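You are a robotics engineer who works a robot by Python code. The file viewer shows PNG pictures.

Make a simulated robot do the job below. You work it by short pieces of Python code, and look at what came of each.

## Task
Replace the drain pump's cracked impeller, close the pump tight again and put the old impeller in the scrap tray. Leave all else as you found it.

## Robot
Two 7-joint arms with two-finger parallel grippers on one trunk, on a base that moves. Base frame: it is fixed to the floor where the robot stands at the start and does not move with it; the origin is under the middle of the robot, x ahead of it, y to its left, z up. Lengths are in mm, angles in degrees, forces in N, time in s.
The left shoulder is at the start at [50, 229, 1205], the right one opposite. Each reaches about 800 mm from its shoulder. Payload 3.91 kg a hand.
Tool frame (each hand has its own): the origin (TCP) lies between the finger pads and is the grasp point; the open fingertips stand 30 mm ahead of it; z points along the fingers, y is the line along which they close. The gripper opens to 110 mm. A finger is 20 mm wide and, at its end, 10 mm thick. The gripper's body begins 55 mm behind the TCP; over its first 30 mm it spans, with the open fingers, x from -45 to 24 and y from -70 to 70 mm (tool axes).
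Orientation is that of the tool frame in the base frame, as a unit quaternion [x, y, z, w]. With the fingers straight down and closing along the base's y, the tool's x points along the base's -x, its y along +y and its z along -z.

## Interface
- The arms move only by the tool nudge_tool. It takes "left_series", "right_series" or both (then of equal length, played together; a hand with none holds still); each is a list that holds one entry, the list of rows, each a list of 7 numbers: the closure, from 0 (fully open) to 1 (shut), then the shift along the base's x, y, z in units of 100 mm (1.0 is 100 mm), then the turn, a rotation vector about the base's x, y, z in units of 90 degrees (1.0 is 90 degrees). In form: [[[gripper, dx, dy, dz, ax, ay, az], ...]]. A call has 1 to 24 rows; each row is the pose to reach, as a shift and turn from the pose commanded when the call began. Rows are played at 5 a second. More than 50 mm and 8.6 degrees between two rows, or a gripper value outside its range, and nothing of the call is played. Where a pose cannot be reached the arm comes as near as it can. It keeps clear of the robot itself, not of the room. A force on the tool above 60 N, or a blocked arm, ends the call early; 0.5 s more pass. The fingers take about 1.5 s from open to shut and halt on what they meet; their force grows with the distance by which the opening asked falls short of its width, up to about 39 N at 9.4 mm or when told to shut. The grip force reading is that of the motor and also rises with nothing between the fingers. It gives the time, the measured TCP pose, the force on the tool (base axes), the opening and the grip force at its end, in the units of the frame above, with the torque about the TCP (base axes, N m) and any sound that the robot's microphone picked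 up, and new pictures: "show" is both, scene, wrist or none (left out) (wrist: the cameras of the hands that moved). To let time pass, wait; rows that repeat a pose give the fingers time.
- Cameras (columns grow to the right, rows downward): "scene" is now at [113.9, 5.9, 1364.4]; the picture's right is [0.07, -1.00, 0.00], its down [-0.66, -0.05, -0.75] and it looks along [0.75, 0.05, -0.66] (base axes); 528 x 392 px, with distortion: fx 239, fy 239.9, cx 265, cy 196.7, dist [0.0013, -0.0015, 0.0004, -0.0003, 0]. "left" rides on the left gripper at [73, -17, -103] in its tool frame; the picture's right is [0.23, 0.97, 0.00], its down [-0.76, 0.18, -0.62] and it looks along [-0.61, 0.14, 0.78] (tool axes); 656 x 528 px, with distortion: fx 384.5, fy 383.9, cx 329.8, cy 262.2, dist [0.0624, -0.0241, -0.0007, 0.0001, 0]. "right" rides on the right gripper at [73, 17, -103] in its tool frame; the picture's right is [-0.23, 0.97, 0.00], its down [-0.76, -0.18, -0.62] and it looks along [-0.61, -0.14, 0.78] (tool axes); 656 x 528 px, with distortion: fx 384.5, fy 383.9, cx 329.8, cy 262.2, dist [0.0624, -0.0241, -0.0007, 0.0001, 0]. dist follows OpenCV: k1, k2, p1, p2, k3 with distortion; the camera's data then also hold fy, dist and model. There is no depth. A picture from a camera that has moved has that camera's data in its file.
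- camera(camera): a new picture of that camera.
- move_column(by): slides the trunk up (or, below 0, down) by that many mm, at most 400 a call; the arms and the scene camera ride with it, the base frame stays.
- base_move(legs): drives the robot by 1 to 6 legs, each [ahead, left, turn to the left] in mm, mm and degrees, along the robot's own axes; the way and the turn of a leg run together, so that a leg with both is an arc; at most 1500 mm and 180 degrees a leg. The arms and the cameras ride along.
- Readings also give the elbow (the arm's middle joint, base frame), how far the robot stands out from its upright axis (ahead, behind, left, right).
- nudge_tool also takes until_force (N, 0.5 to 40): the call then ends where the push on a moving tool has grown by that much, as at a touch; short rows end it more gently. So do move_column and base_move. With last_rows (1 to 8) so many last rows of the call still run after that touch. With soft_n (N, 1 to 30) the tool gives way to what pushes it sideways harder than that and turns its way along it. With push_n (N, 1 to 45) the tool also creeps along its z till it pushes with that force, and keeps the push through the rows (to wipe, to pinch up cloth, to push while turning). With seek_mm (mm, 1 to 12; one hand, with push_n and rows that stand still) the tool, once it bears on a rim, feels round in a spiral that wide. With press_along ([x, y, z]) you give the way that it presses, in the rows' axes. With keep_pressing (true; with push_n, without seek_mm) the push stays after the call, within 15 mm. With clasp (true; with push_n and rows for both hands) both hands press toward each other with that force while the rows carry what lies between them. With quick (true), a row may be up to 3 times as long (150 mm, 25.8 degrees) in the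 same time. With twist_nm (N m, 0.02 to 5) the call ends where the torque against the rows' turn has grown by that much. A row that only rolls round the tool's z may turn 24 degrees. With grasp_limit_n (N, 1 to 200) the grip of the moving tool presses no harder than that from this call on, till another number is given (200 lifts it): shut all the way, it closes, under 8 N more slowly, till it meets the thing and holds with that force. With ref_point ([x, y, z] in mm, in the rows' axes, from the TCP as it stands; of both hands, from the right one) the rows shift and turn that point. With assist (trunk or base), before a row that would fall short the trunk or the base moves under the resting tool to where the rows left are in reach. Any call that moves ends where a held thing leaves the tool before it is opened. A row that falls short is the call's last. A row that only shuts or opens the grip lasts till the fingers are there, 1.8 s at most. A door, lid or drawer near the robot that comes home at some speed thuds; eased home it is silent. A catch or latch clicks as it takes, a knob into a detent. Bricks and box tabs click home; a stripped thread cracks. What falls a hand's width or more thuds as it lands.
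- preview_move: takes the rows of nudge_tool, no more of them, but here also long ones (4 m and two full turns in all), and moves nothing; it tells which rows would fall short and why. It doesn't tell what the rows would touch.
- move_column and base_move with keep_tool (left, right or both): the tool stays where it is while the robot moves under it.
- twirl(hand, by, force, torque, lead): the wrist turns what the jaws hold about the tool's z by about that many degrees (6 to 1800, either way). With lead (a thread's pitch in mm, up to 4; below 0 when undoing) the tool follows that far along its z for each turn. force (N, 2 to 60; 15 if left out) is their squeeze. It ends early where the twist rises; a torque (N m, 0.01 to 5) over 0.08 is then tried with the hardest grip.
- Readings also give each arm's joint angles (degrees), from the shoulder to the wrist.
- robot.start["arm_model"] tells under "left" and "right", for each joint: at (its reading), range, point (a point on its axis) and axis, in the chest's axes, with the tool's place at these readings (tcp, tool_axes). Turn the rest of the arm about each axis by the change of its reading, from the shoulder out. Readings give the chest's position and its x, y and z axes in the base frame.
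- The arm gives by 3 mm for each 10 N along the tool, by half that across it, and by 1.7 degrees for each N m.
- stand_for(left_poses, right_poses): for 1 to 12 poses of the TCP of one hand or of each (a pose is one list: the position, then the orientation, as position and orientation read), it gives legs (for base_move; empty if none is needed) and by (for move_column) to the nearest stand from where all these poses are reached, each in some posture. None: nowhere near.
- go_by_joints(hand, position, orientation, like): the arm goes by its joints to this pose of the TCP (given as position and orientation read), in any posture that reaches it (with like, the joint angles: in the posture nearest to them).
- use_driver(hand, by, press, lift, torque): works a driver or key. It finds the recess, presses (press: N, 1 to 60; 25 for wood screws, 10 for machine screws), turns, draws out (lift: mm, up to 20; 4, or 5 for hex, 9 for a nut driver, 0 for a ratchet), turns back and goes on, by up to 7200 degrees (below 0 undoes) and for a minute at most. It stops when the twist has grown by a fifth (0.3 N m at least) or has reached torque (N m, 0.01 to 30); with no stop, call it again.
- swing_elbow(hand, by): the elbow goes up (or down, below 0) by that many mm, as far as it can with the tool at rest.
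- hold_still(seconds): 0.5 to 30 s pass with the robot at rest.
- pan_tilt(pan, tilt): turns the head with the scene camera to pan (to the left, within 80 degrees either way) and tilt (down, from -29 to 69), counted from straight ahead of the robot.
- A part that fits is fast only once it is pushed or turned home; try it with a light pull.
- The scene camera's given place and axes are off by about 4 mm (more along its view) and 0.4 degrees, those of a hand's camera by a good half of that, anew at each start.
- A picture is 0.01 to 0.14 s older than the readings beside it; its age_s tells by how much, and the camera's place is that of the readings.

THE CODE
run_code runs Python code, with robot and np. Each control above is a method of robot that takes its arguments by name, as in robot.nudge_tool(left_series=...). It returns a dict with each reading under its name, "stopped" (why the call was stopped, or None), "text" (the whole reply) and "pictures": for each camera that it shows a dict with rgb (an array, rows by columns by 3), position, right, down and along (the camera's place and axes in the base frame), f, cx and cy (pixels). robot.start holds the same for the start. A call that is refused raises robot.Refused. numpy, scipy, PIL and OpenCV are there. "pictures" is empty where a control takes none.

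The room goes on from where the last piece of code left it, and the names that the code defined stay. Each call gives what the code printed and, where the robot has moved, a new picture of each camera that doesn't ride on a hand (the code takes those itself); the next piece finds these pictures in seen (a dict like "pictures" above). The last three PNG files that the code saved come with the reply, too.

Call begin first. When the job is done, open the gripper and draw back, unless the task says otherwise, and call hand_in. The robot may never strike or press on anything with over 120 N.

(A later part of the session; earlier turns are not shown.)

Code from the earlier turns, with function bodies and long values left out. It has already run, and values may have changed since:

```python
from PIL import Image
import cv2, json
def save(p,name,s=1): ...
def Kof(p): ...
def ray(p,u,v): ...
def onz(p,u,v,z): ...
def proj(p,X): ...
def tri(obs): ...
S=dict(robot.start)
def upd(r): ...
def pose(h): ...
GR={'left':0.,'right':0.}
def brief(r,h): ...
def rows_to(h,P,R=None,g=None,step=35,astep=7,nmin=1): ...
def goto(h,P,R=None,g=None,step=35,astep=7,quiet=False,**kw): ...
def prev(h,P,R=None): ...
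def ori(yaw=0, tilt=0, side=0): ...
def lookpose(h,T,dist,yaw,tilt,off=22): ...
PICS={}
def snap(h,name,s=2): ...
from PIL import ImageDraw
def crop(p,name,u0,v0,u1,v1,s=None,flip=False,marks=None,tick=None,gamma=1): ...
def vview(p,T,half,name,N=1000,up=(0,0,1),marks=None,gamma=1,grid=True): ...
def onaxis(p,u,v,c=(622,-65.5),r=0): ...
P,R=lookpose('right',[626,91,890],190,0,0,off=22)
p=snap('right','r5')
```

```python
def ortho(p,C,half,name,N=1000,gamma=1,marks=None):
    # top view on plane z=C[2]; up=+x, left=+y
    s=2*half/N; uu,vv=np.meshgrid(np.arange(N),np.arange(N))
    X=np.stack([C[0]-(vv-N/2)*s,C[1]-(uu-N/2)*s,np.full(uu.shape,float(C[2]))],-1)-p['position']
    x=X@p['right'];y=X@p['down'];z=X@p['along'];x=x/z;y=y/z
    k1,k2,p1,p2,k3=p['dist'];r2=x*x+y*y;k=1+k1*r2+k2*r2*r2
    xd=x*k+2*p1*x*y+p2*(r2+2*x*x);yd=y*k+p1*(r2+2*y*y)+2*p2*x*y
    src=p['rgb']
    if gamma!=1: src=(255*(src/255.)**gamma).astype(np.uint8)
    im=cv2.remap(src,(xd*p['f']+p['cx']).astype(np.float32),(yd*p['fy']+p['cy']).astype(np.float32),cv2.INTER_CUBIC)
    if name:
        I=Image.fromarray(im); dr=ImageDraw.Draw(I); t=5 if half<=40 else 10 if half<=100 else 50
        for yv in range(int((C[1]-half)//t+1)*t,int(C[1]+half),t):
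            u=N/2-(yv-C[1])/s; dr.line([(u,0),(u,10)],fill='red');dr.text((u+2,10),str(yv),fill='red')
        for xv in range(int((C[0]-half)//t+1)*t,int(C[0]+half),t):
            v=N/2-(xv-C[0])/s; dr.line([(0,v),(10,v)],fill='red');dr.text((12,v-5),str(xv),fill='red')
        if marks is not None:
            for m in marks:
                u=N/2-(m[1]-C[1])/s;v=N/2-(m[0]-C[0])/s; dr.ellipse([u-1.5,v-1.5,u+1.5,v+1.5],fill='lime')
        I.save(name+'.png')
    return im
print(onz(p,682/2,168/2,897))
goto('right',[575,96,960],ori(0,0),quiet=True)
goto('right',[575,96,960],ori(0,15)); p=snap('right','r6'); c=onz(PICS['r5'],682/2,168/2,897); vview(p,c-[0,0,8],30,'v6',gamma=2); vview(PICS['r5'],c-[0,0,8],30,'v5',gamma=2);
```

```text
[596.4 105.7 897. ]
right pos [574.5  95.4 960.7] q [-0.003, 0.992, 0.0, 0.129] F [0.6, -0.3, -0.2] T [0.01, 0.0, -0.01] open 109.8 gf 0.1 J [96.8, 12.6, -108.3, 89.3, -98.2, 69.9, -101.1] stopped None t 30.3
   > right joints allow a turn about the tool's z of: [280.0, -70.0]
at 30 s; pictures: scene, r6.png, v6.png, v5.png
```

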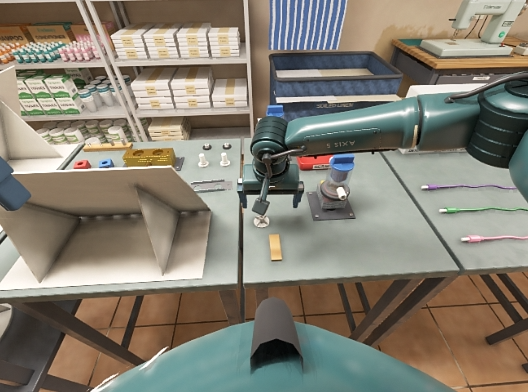

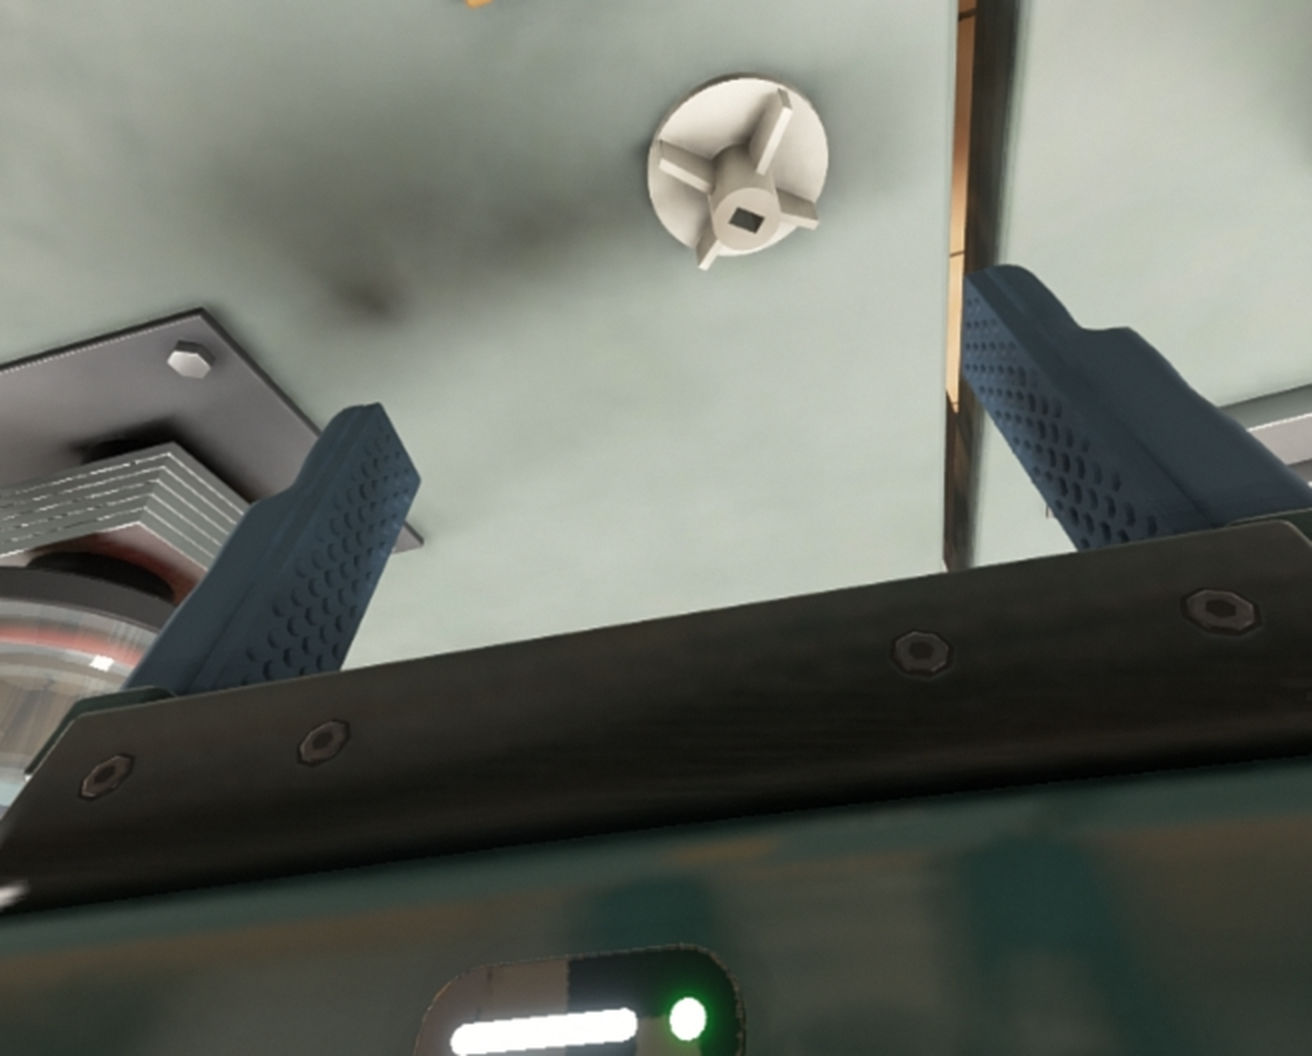

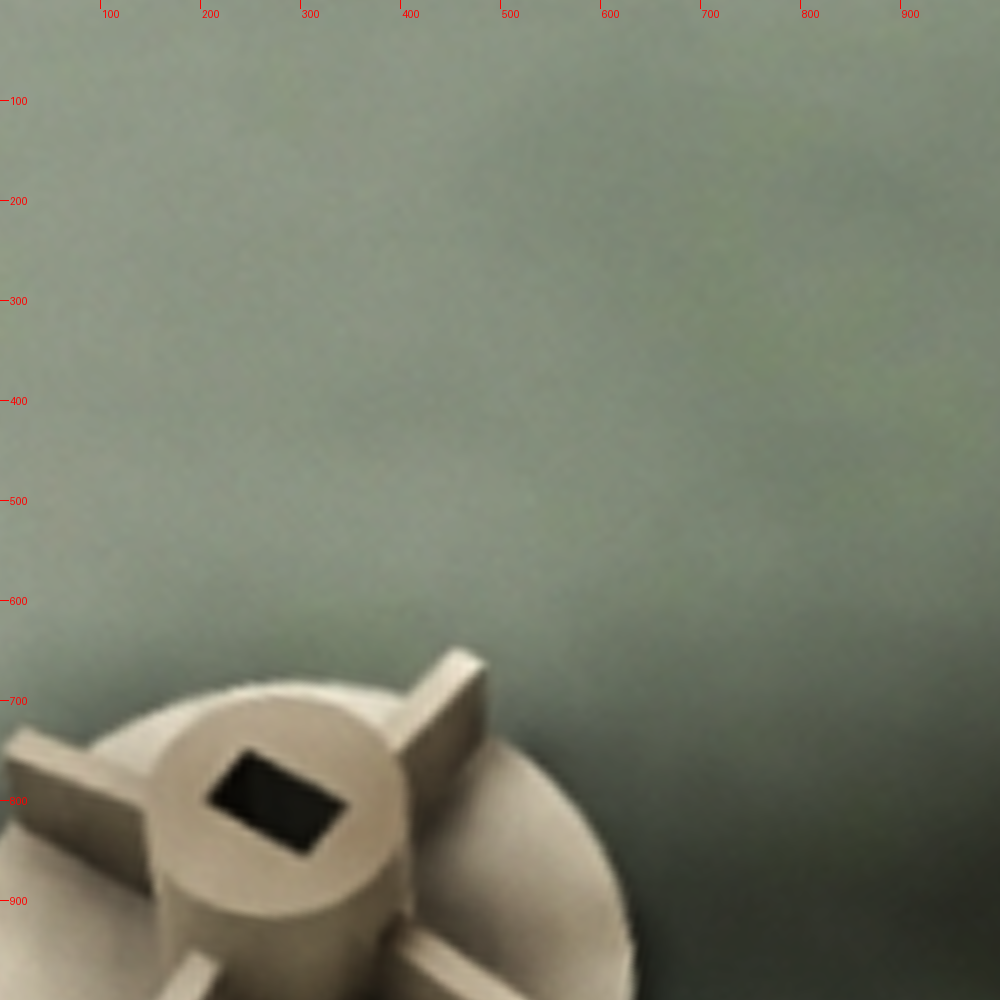

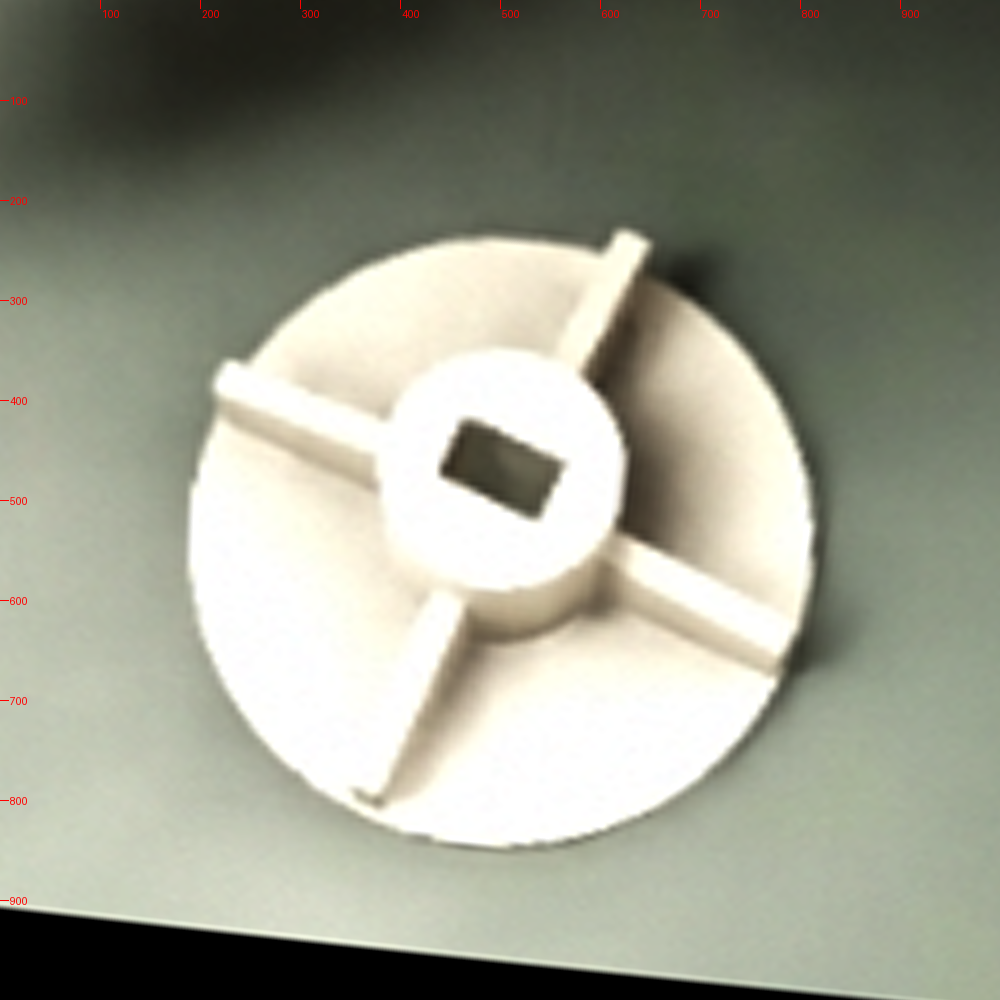

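```python
p6=PICS['r6']; print(onz(p6,746/2,220/2,897))
r=upd(robot.hold_still(seconds=3)); brief(r,'right'); p=snap('right','r7',1)
print(np.abs(p['rgb'][30:140,310:420].astype(int)-p6['rgb'][30:140,310:420]).mean())
c=onz(p,746/2,220/2,897); ortho(p,c,30,'o7');
```

```text
[570.6 119.2 897. ]
right pos [574.3  95.5 961. ] q [-0.002, 0.991, 0.0, 0.13] F [-0.5, 0.2, -0.1] T [0.0, 0.01, -0.02] open 109.8 gf 0.2 J [96.8, 12.6, -108.2, 89.3, -98.1, 70.0, -101.1] stopped None t 33.3
   > left_mean force: [-0.1, 0.07, 0.05]
   > right_mean force: [0.05, -0.07, -0.19]
7.955482093663912
at 33 s; pictures: scene, r7.png, o7.png
```

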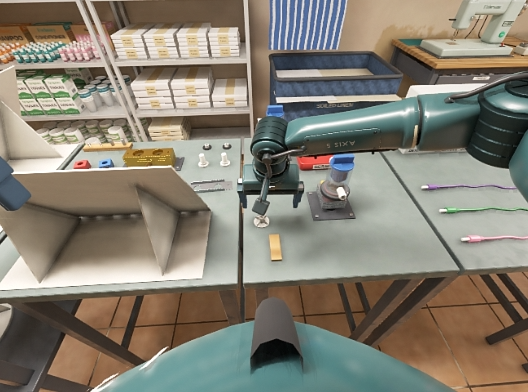

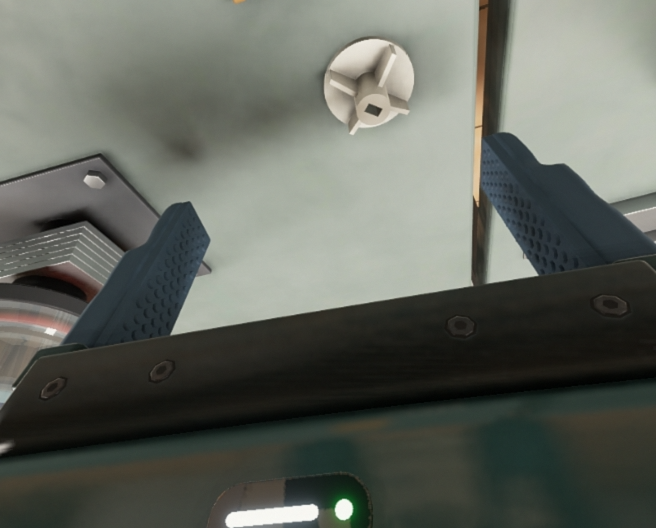

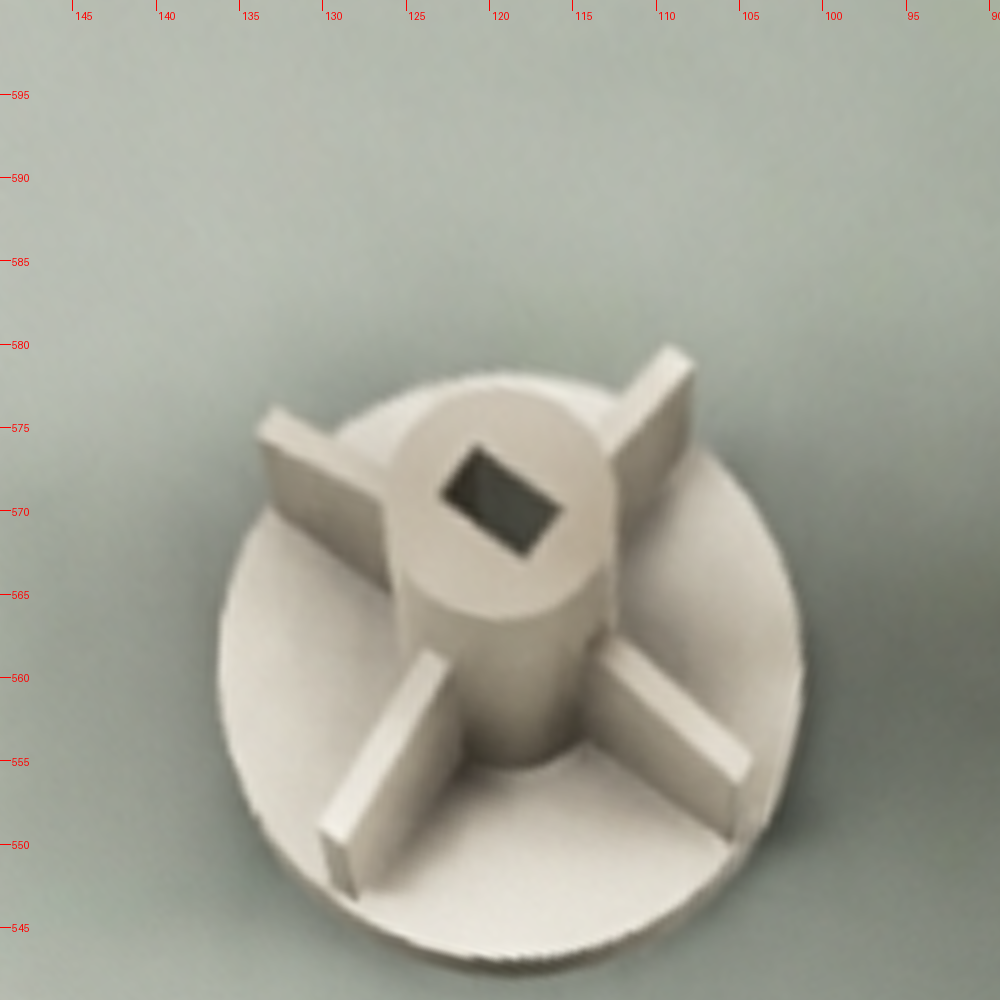

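```python
goto('right',[575,96,1110],ori(0,0),quiet=True)
for i,yaw in enumerate([3.5,-86.5,-176.5]):
    goto('right',[623,-67,1105],ori(yaw,0),quiet=True); r=upd(robot.hold_still(seconds=0.5)); brief(r,'right')
    p=robot.camera(camera='right')['pictures']['right']; PICS['t%d'%i]=p; p['tcp']=pose('right')
    ortho(p,[623,-67,1024],60,'ot%d'%i,N=800)
```

```text
right pos [ 625.4  -67.5 1102.2] q [-0.028, 1.0, -0.001, -0.001] F [-0.3, -0.1, 0.1] T [0.0, 0.01, 0.01] open 109.8 gf 0.1 J [105.5, 28.7, -98.5, 73.6, -76.8, 93.1, -139.1] stopped None t 36.6
   > left_mean force: [0.14, 0.49, -0.05]
   > right_mean force: [-0.14, -0.16, 0.0]
right pos [ 622.3  -66.1 1107.2] q [0.687, 0.726, -0.001, -0.001] F [-0.2, -0.7, 0.0] T [0.0, 0.0, 0.0] open 109.8 gf 0.0 J [109.6, 28.2, -104.8, 74.1, -72.0, 90.0, -49.7] stopped None t 40.1
   > left_mean force: [-0.19, 0.08, -0.08]
   > right_mean force: [-0.26, 0.22, -0.1]
right pos [ 622.8  -68.4 1104.7] q [1.0, 0.031, 0.0, 0.001] F [1.0, 0.3, 0.4] T [0.0, 0.02, 0.02] open 109.8 gf 0.0 J [113.6, 27.3, -111.9, 74.3, -67.1, 86.0, 38.4] stopped None t 43.5
   > left_mean force: [0.33, -0.02, 0.06]
   > right_mean force: [0.03, -0.03, 0.02]
at 43 s; pictures: scene, ot0.png, ot1.png, ot2.png
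```

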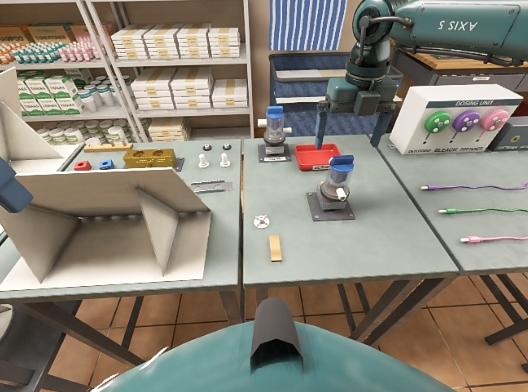

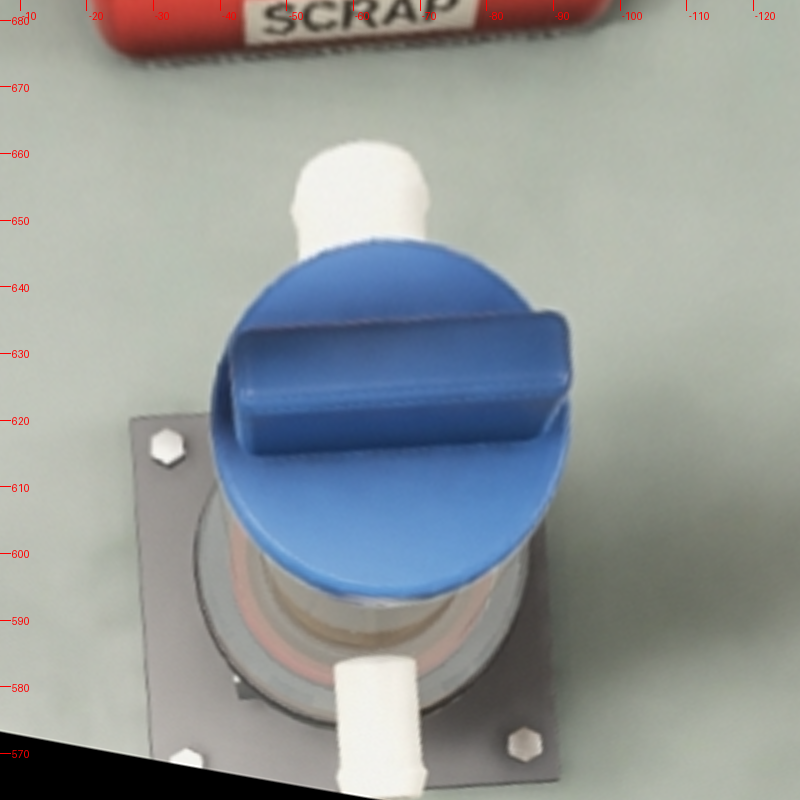

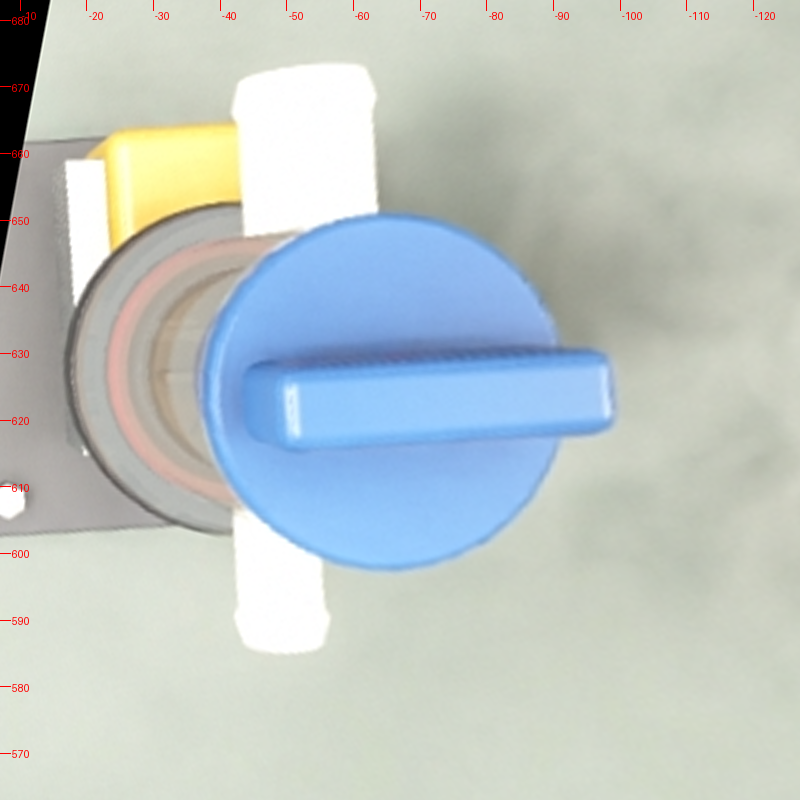

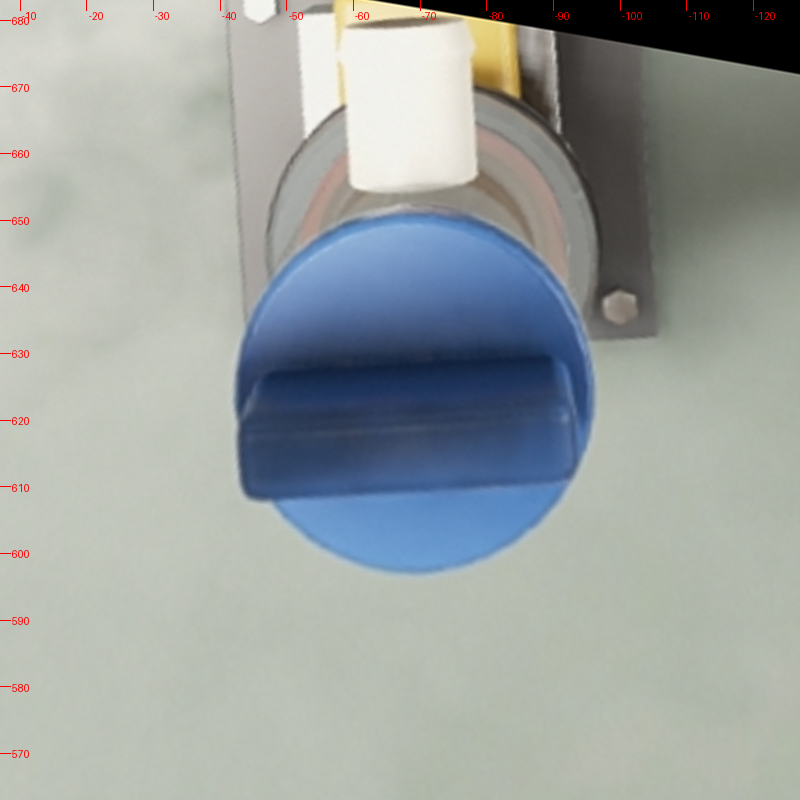

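```python
AX=np.array([622.1,-67.3])
def nudge(h,rows,**kw):
    r=upd(robot.nudge_tool(**{h+'_series':[[[float(x) for x in q] for q in rows]]},**kw)); return r
def fine(h,P,R,tol=0.3,n=4,quiet=False):
    for i in range(n):
        p0,Rc=pose(h); e=np.array(P)-p0; a=(R*Rc.inv()).as_rotvec(degrees=True)
        if np.linalg.norm(e)<tol and np.linalg.norm(a)<0.25: break
        row=[GR[h]]+list(e/100)+list(a/90); r=nudge(h,[row,row])
        if r['stopped']: break
    if not quiet: print('fine',pose(h)[0],ypr(h))
def ypr(h='right'):
    R=pose(h)[1]; z=R.apply([0,0,1]); y=R.apply([0,1,0])
    return 'yaw %.1f lean x %.2f y %.2f'%(np.degrees(np.arctan2(-y[0],y[1])),np.degrees(z[0]),np.degrees(z[1]))
fine('right',[*AX,1085],ori(-176.5)) if False else None
goto('right',[*AX,1085],ori(-176.5),quiet=True); fine('right',[*AX,1085],ori(-176.5))
goto('right',[*AX,1002],ori(-176.5),step=10,until_force=6); fine('right',[*AX,1001],ori(-176.5))
p=snap('right','r8')
```

```text
fine [ 622.6  -70.6 1085.7] yaw -176.4 lean x 0.11 y 0.23
right pos [ 622.4  -64.5 1001.2] q [1.0, 0.03, -0.002, 0.001] F [0.2, -0.7, -0.7] T [0.05, 0.03, 0.0] open 109.8 gf 0.1 J [105.2, 27.1, -116.7, 77.1, -71.7, 74.9, 40.7] stopped None t 50.0
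   > right joints allow a turn about the tool's z of: [140.0, -210.0]
fine [ 623.3  -66.  1003.2] yaw -176.4 lean x -0.12 y 0.11
at 52 s; pictures: scene, r8.png
```

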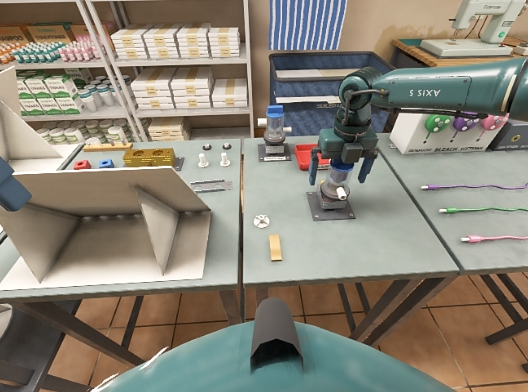

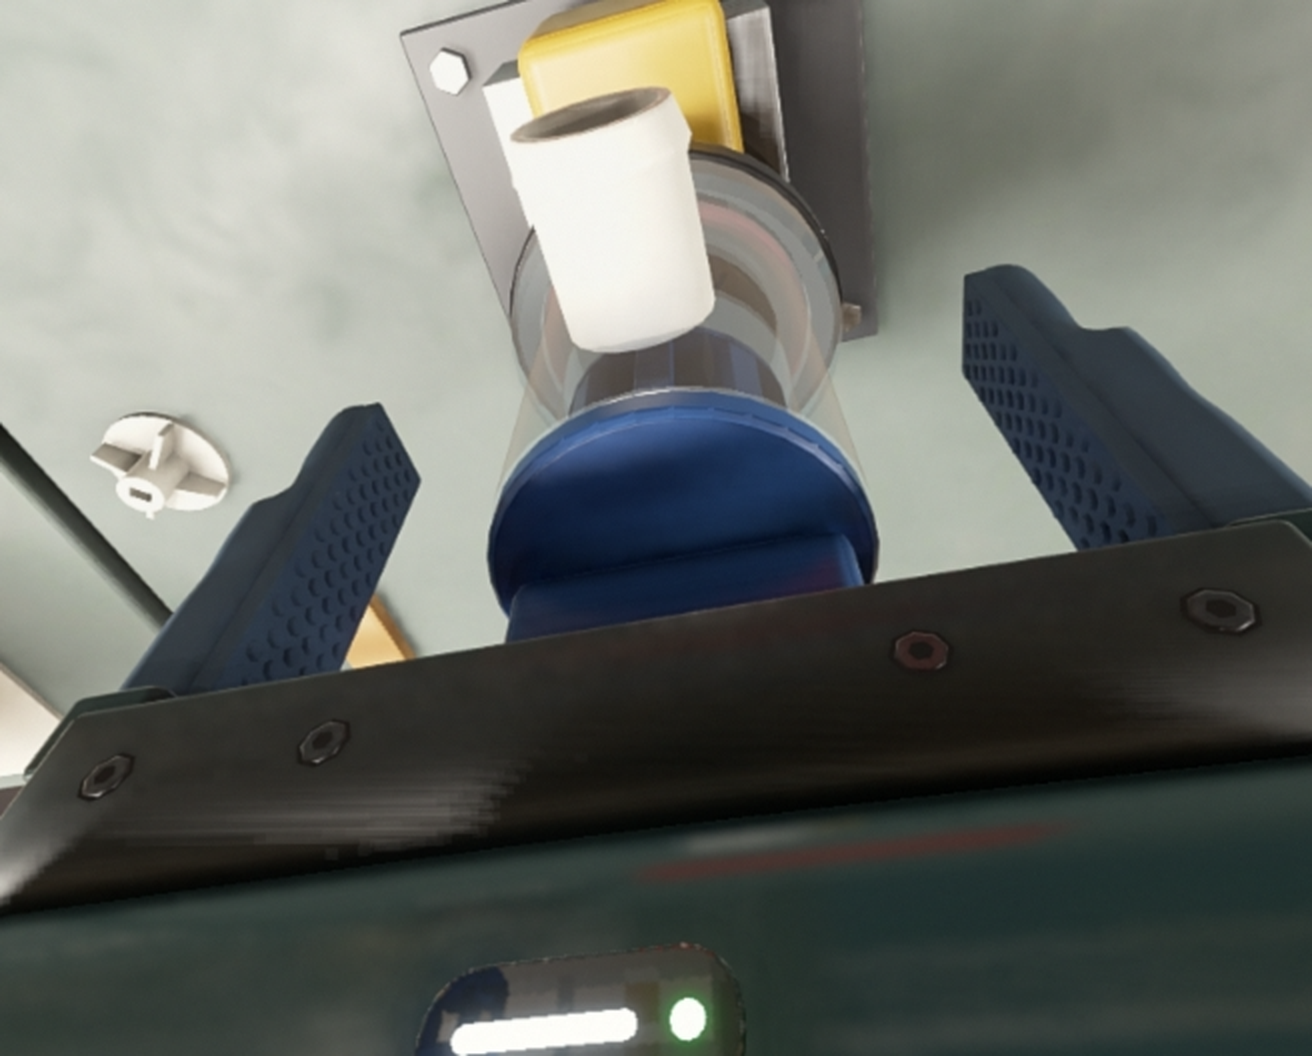

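```python
def still(t=0.5):
    return upd(robot.hold_still(seconds=t))
print(pose('right')[0]); still(); print(pose('right')[0],S['chest position'])
for d in ([0,0,0],[-1,-1,-1],[0,0,0],[0,-.5,-.5],[0,0,0]):
    row=[0]+list(np.array(d)/100)+[0,0,0]; nudge('right',[row,row]); a=pose('right')[0]; still(); print(d,a,pose('right')[0],ypr(),S['chest position'],S['right_joint angles'])
```

```text
[ 623.3  -66.  1003.2]
[ 623.4  -65.6 1003.3] [74.6, 102.0, 1198.8]
[0, 0, 0] [ 623.4  -65.6 1003.3] [ 623.4  -65.6 1003.3] yaw -176.4 lean x -0.12 y 0.11 [74.6, 102.0, 1198.8] [105.2, 27.3, -116.5, 77.1, -71.8, 74.9, 40.5]
[-1, -1, -1] [ 620.9  -68.5 1000.7] [ 621.   -68.5 1000.9] yaw -176.4 lean x -0.12 y 0.11 [74.6, 102.0, 1198.8] [105.2, 27.6, -116.6, 77.4, -71.9, 74.7, 40.6]
[0, 0, 0] [ 621.   -68.5 1000.9] [ 621.   -68.5 1000.9] yaw -176.4 lean x -0.12 y 0.11 [74.6, 102.0, 1198.8] [105.2, 27.6, -116.6, 77.4, -71.9, 74.7, 40.6]
[0, -0.5, -0.5] [ 622.4  -68.6 1000.4] [ 622.5  -68.2 1000.9] yaw -176.4 lean x -0.12 y 0.11 [74.6, 102.0, 1198.8] [105.1, 27.6, -116.6, 77.4, -72.0, 74.7, 40.5]
[0, 0, 0] [ 622.5  -68.1 1000.9] [ 622.5  -68.1 1000.9] yaw -176.4 lean x -0.12 y 0.11 [74.6, 102.0, 1198.8] [105.1, 27.6, -116.6, 77.4, -72.0, 74.7, 40.5]
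at 58 s; pictures: scene
```

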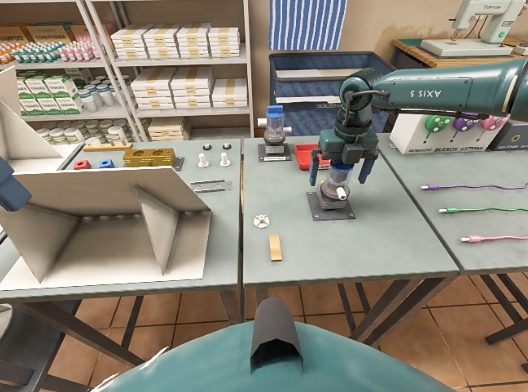

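```python
def cam(h='right'):
    p=robot.camera(camera=h)['pictures'][h]; p['tcp']=pose(h); return p
def shift(a,b,box):
    u0,v0,u1,v1=box
    A=cv2.cvtColor(a['rgb'],cv2.COLOR_RGB2GRAY).astype(np.float32);B=cv2.cvtColor(b['rgb'],cv2.COLOR_RGB2GRAY).astype(np.float32)
    m=10; r=cv2.matchTemplate(B[max(v0-m,0):v1+m,u0-m:u1+m],A[v0:v1,u0:u1],cv2.TM_CCOEFF_NORMED); _,mx,_,(x,y)=cv2.minMaxLoc(r)
    def sub(l,c,rr): return 0.5*(l-rr)/(l-2*c+rr)
    dx=sub(*r[y,x-1:x+2]) if 0<x<r.shape[1]-1 else 0; dy=sub(*r[y-1:y+2,x]) if 0<y<r.shape[0]-1 else 0
    return np.array([x+dx-m,y+dy-(v0-max(v0-m,0))])
a=cam(); tot=np.zeros(3); p00=pose('right')[0]
for d in ([1,0,0],[1,0,0],[-1,0,0],[-1,0,0],[0,1,0],[0,.5,0],[0,-.5,0],[0,-.3,0]):
    row=[0]+list(np.array(d)/100)+[0,0,0]; nudge('right',[row,row]); still(); b=cam(); tot+=d
    s=shift(a,b,(205,15,245,55)); X0=onz(a,225,35,884); X1=onz(a,225+s[0],35+s[1],884)
    print('cmd',tot,'read',pose('right')[0]-p00,'seen',(X0-X1)[:2], 'campos',b['position']-a['position'])
```

```text
cmd [1. 0. 0.] read [ 0.  -0.1  0. ] seen [ 0.  -0.1] campos [0. 0. 0.]
cmd [2. 0. 0.] read [ 1.4 -0.5 -0.7] seen [ 1.8 -0.3] campos [ 1.  -0.6 -1.3]
cmd [1. 0. 0.] read [-1.1  0.8  0.6] seen [ 0.8 -0.2] campos [-0.1  0.  -1.2]
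cmd [0. 0. 0.] read [-0.7  0.5 -0.4] seen [-0.3 -0.4] campos [-0.4 -0.6 -1.2]
cmd [0. 1. 0.] read [-0.7  0.5 -0.4] seen [-0.4 -0.3] campos [-0.4 -0.5 -1.3]
cmd [0.  1.5 0. ] read [-1.4  0.9 -0.6] seen [-0.3  0.8] campos [-1.4  0.5 -0.5]
cmd [0. 1. 0.] read [-1.4  0.9 -0.5] seen [-0.3  0.7] campos [-1.4  0.5 -0.5]
cmd [0.  0.7 0. ] read [ 0.   0.  -0.1] seen [-0.3 -0.3] campos [-0.2 -0.7 -1.2]
at 66 s; pictures: scene
```

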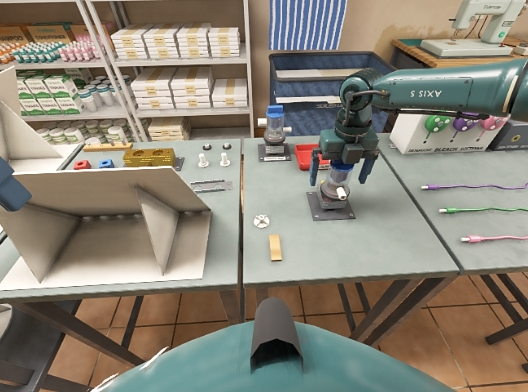

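```python
GR['right']=0.42; r=nudge('right',[[0.42,0,0,0,0,0,0]]); brief(r,'right')
GR['right']=1; r=nudge('right',[[1,0,0,0,0,0,0]]*4); brief(r,'right')
p=snap('right','r9')
```

```text
right pos [ 622.5  -68.1 1000.8] q [1.0, 0.031, -0.001, -0.001] F [0.0, 0.3, 0.3] T [-0.01, 0.02, 0.0] open 63.7 gf 0.0 J [105.1, 27.7, -116.6, 77.5, -72.0, 74.7, 40.6] stopped None t 67.1
   > left_mean force: [-0.03, -0.09, 0.01]
   > right_mean force: [0.01, -0.07, -0.05]
   > right joints allow a turn about the tool's z of: [140.0, -210.0]
right pos [ 622.2  -69.2 1001. ] q [1.0, 0.031, -0.001, 0.0] F [1.8, -2.6, 0.6] T [-0.01, 0.08, 0.0] open 54.6 gf 39.0 J [105.2, 27.8, -116.6, 77.6, -72.1, 74.8, 40.6] stopped None t 68.3
   > left_mean force: [0.12, 0.01, -0.14]
   > right_mean force: [1.76, -1.44, 0.0]
   > right joints allow a turn about the tool's z of: [140.0, -210.0]
at 68 s; pictures: scene, r9.png
```

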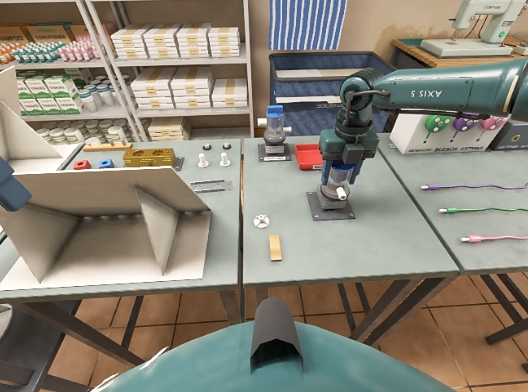

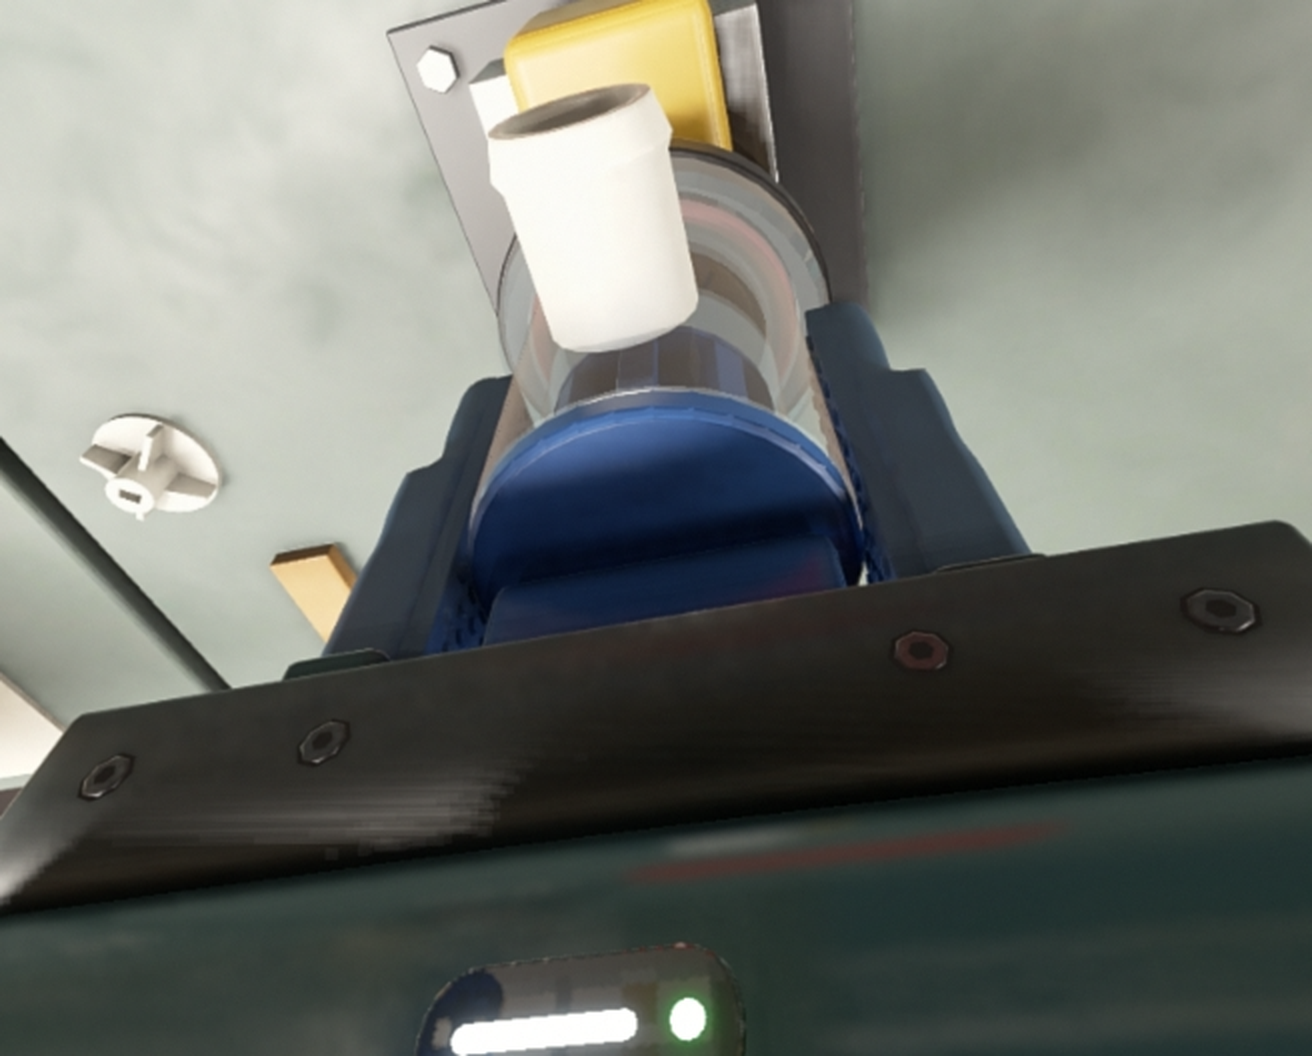

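```python
def line(r,h='right'):
    extra=[l for l in r['text'].split('\n') if l.split(':')[0] not in robot.start and l.strip() and 'mean force' not in l and 'joints allow' not in l]
    print(np.array(r[h+'_position']),ypr(h),'F',r[h+'_wrist_force'],'T',r[h+'_ft_torque'],'o',r[h+'_opening'],'g',r[h+'_grasp_force'],r['stopped'] or '',extra or '')
def rel(d=(0,0,0),yaw=0,n=1,hold=1,h='right',show=True,**kw):
    rows=[[GR[h]]+list(np.array(d,float)*i/n/100)+[0,0,yaw*i/n/90] for i in range(1,n+1)]
    rows+= [rows[-1]]*hold
    r=nudge(h,rows,**kw)
    if show: line(r,h)
    return r
for i in range(5):
    r=rel(yaw=2.5,n=2)
    if abs(r['right_ft_torque'][2])>1.0: break
p=snap('right','r10',1.5)
```

```text
[ 622.2  -69.2 1001.1] yaw -175.2 lean x -0.22 y -0.24 F [-0.4, -4.4, -0.1] T [0.03, 0.01, -0.39] o 54.6 g 38.2  
[ 622.2  -69.3 1001.1] yaw -172.4 lean x -0.11 y -0.12 F [-1.4, -4.8, 0.8] T [0.01, 0.01, -0.44] o 54.6 g 38.4  
[ 622.2  -69.3 1001.1] yaw -169.8 lean x -0.10 y -0.12 F [-0.9, -5.3, -0.2] T [0.0, -0.02, -0.38] o 54.6 g 38.7  
[ 622.2  -69.4 1001.2] yaw -167.4 lean x -0.22 y -0.14 F [-1.3, -5.6, 0.4] T [-0.01, -0.03, -0.38] o 54.6 g 38.8  
[ 622.2  -69.5 1001.2] yaw -164.6 lean x -0.10 y -0.13 F [-1.0, -4.8, -0.3] T [0.01, 0.01, -0.31] o 54.6 g 38.4
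at 72 s; pictures: scene, r10.png
```

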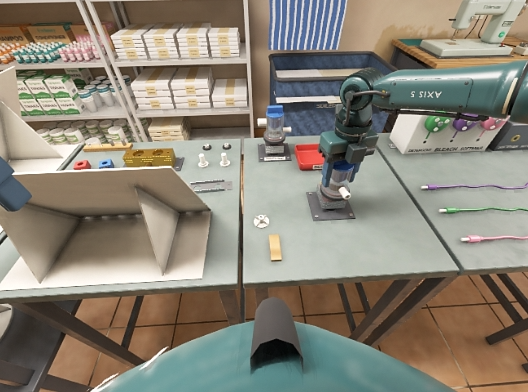

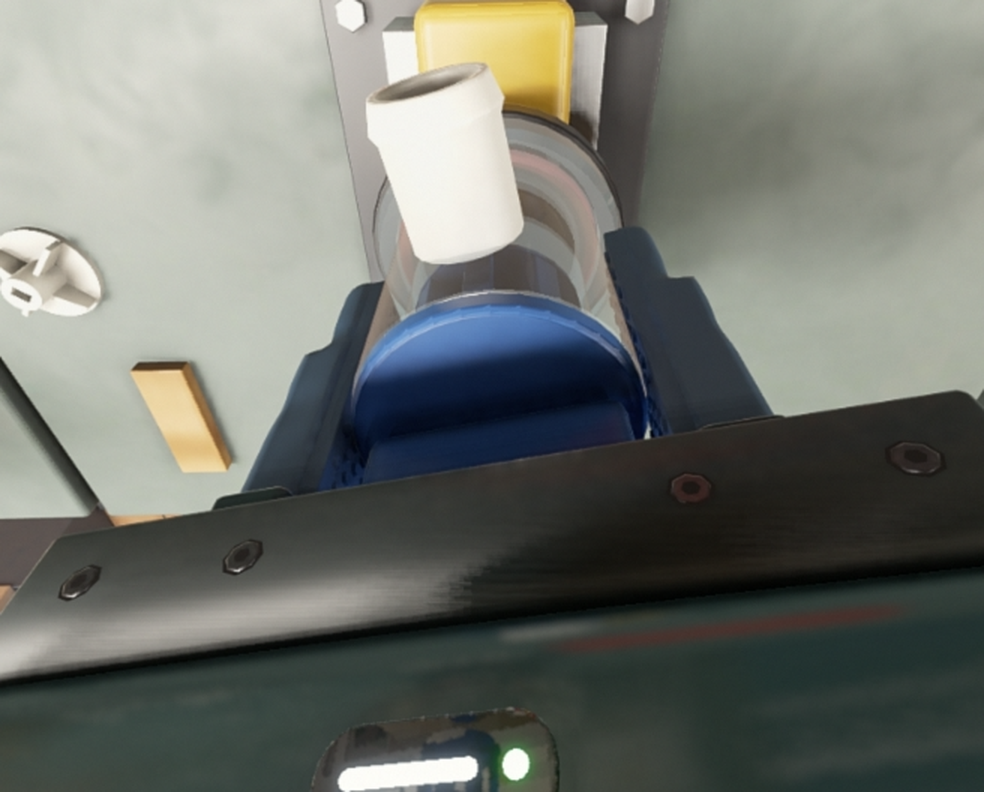

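```python
rel(d=(-.1,-.6,0))
for i in range(14):
    r=rel(yaw=3,n=2)
    if abs(r['right_ft_torque'][2])>0.55 or abs(r['right_wrist_force'][2])>8: break
p=snap('right','r10',1.5)
```

```text
[ 622.2  -69.5 1001.2] yaw -164.6 lean x -0.10 y -0.13 F [-0.3, -3.3, -0.2] T [-0.02, 0.02, -0.32] o 54.6 g 39.2  
[ 622.3  -69.6 1001.3] yaw -161.6 lean x -0.21 y -0.15 F [0.2, -2.9, 0.4] T [0.02, -0.02, -0.28] o 54.6 g 38.9  
[ 622.3  -69.7 1001.3] yaw -158.6 lean x -0.20 y -0.16 F [-0.2, -2.4, 0.2] T [-0.02, 0.03, -0.26] o 54.6 g 38.8  
[ 622.3  -69.7 1001.4] yaw -155.5 lean x -0.09 y -0.14 F [-0.3, -4.9, 0.7] T [0.06, 0.02, -0.21] o 54.6 g 38.2  
[ 621.8  -70.6 1001.6] yaw -152.6 lean x -0.17 y -0.28 F [-0.5, -4.3, 0.2] T [0.02, -0.05, -0.13] o 54.6 g 38.7  
[ 621.8  -70.7 1001.7] yaw -149.1 lean x -0.11 y -0.03 F [0.1, -3.4, 2.1] T [0.03, 0.0, -0.08] o 54.6 g 39.0  
[ 621.9  -70.8 1001.7] yaw -145.9 lean x -0.15 y -0.29 F [-0.7, -3.5, 2.3] T [0.05, -0.01, -0.07] o 54.6 g 38.7  
[ 621.9  -70.9 1001.8] yaw -143.1 lean x -0.07 y -0.14 F [0.5, -3.6, 1.2] T [0.0, 0.06, -0.06] o 54.6 g 38.9  
[ 622.   -70.9 1001.8] yaw -140.1 lean x -0.18 y -0.19 F [0.1, -4.8, 2.2] T [0.06, 0.04, -0.05] o 54.6 g 38.8  
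[ 622.   -71.  1001.9] yaw -137.3 lean x -0.02 y -0.26 F [-0.6, -4.7, 3.0] T [0.04, 0.03, -0.07] o 54.6 g 38.8  
[ 622.1  -71.  1001.9] yaw -134.4 lean x -0.06 y -0.15 F [2.5, -5.9, 1.0] T [0.0, 0.05, -0.07] o 54.6 g 38.9  
[ 622.1  -71.1 1002. ] yaw -131.0 lean x -0.16 y -0.20 F [2.8, -4.7, 2.5] T [0.03, 0.09, 0.0] o 54.6 g 38.3  
[ 623.2  -69.9 1001.6] yaw -128.2 lean x -0.00 y -0.26 F [-1.3, -4.0, 2.5] T [0.06, 0.01, -0.08] o 54.6 g 38.7  
[ 623.3  -69.9 1001.7] yaw -125.3 lean x -0.05 y -0.15 F [1.4, -5.0, 1.8] T [0.03, 0.07, -0.09] o 54.6 g 38.7  
[ 623.3  -70.  1001.7] yaw -122.4 lean x -0.05 y -0.16 F [1.9, -4.7, 1.7] T [0.03, 0.08, -0.09] o 54.6 g 38.2
at 83 s; pictures: scene, r10.png
```

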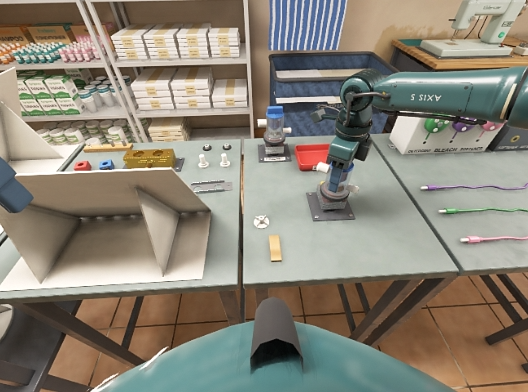

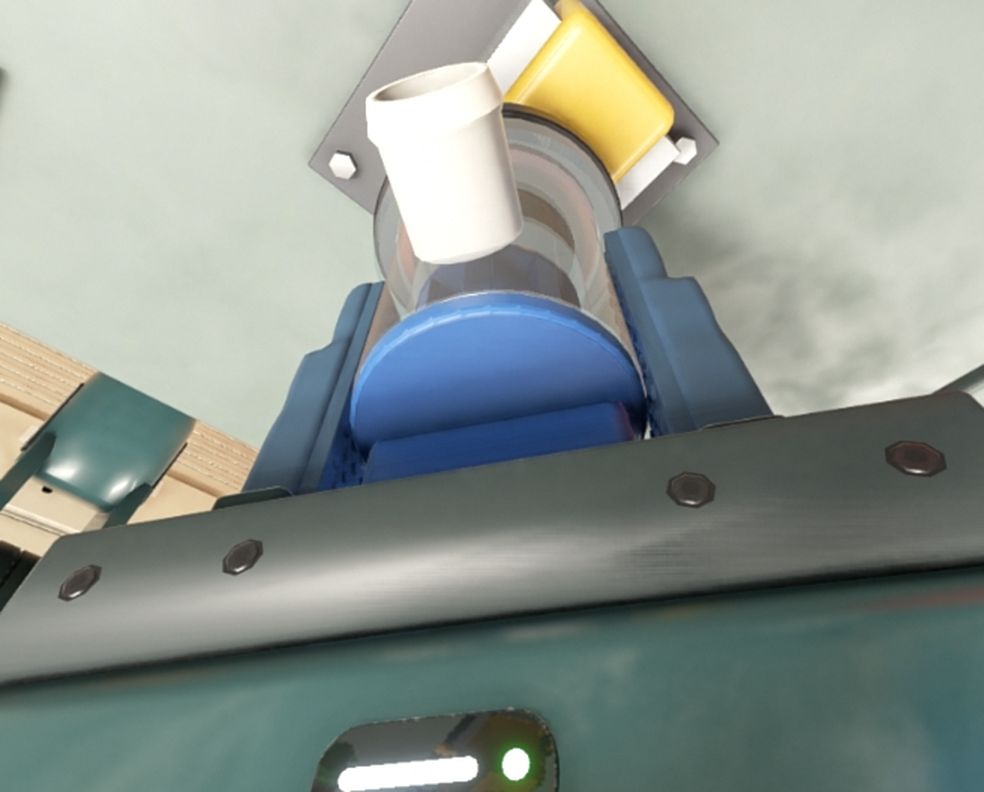

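```python
rel(d=(.1,-.6,0))
for i in range(3):
    r=rel(d=(0,0,1.2))
    if r['right_wrist_force'][2]<-6: break
```

```text
[ 623.4  -70.  1001.7] yaw -122.3 lean x -0.05 y -0.16 F [-0.2, -3.3, 1.7] T [-0.04, 0.04, -0.08] o 54.6 g 38.5  
[ 623.4  -70.  1001.7] yaw -122.3 lean x -0.05 y -0.16 F [-0.6, -2.1, -0.5] T [0.05, 0.04, -0.02] o 54.6 g 39.0  
[ 623.4  -70.  1001.7] yaw -122.3 lean x -0.05 y -0.16 F [0.7, -2.3, -2.3] T [-0.03, -0.03, -0.07] o 54.6 g 38.6  
[ 623.4  -70.  1001.7] yaw -122.3 lean x -0.05 y -0.16 F [0.3, -3.5, -5.3] T [0.05, -0.07, -0.03] o 54.6 g 38.7
at 85 s; pictures: scene
```

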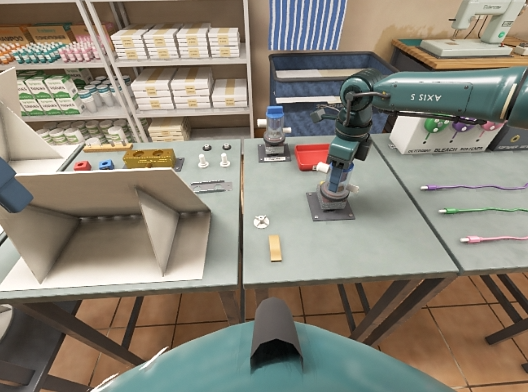

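```python
for i in range(16):
    r=rel(yaw=4,n=2)
    if abs(r['right_ft_torque'][2])>0.35 or abs(r['right_wrist_force'][2])>9 or r['right_position'][2]>1003.8: break
```

```text
[ 623.5  -70.  1001.8] yaw -118.2 lean x -0.10 y -0.06 F [1.2, -4.9, -4.8] T [0.19, 0.21, 0.02] o 54.6 g 38.6  
[ 623.6  -70.1 1001.9] yaw -114.2 lean x -0.03 y -0.16 F [-0.2, -4.8, -5.1] T [0.06, -0.12, -0.07] o 54.6 g 38.7  
[ 623.7  -70.1 1001.9] yaw -110.4 lean x -0.19 y -0.13 F [3.3, -1.6, -6.2] T [0.07, -0.1, -0.08] o 54.6 g 38.7  
[ 622.4  -70.9 1001.7] yaw -106.0 lean x -0.02 y -0.16 F [3.1, -2.3, -6.7] T [0.03, -0.14, -0.07] o 54.6 g 38.7  
[ 622.5  -70.9 1001.8] yaw -101.9 lean x -0.11 y -0.23 F [2.5, -3.6, -4.6] T [0.01, -0.02, -0.04] o 54.6 g 38.7  
[ 622.6  -70.9 1001.8] yaw -98.0 lean x -0.10 y -0.24 F [1.7, -5.2, -3.2] T [0.0, -0.04, -0.07] o 54.6 g 38.5  
[ 622.7  -70.9 1001.9] yaw -94.1 lean x -0.01 y -0.16 F [4.6, -3.8, -6.1] T [-0.01, 0.04, -0.09] o 54.6 g 38.6  
[ 622.8  -70.9 1002. ] yaw -90.2 lean x -0.00 y -0.16 F [4.7, -4.2, -3.5] T [0.04, 0.04, -0.07] o 54.6 g 39.1  
[ 623.2  -71.3 1003. ] yaw -86.4 lean x 0.08 y -0.08 F [4.9, -3.7, -3.2] T [0.03, 0.06, -0.06] o 54.6 g 39.3  
[ 623.3  -71.3 1003.1] yaw -82.0 lean x 0.10 y -0.24 F [4.3, -4.1, -4.3] T [0.1, 0.0, -0.05] o 54.6 g 38.9  
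[ 623.4  -71.3 1003.2] yaw -78.2 lean x 0.03 y -0.32 F [5.6, -4.3, -4.8] T [-0.07, 0.01, -0.05] o 54.6 g 39.3  
[ 623.5  -71.3 1003.2] yaw -74.2 lean x 0.09 y -0.07 F [4.8, -4.3, -4.2] T [0.09, 0.11, -0.08] o 54.6 g 38.7  
[ 623.6  -71.2 1003.3] yaw -70.3 lean x 0.03 y -0.16 F [5.4, -4.6, -4.1] T [0.07, -0.05, -0.06] o 54.6 g 38.5  
[ 623.7  -71.2 1003.4] yaw -66.0 lean x 0.03 y -0.16 F [5.4, -2.5, -4.7] T [-0.02, -0.06, -0.08] o 54.6 g 38.6  
[ 623.3  -70.  1003. ] yaw -62.1 lean x 0.04 y -0.16 F [5.0, -5.1, -2.0] T [0.02, 0.07, -0.06] o 54.6 g 39.0  
[ 623.4  -70.  1003.1] yaw -58.3 lean x 0.24 y -0.27 F [7.0, -5.5, -1.8] T [0.06, 0.18, -0.05] o 54.6 g 38.7
at 97 s; pictures: scene
```

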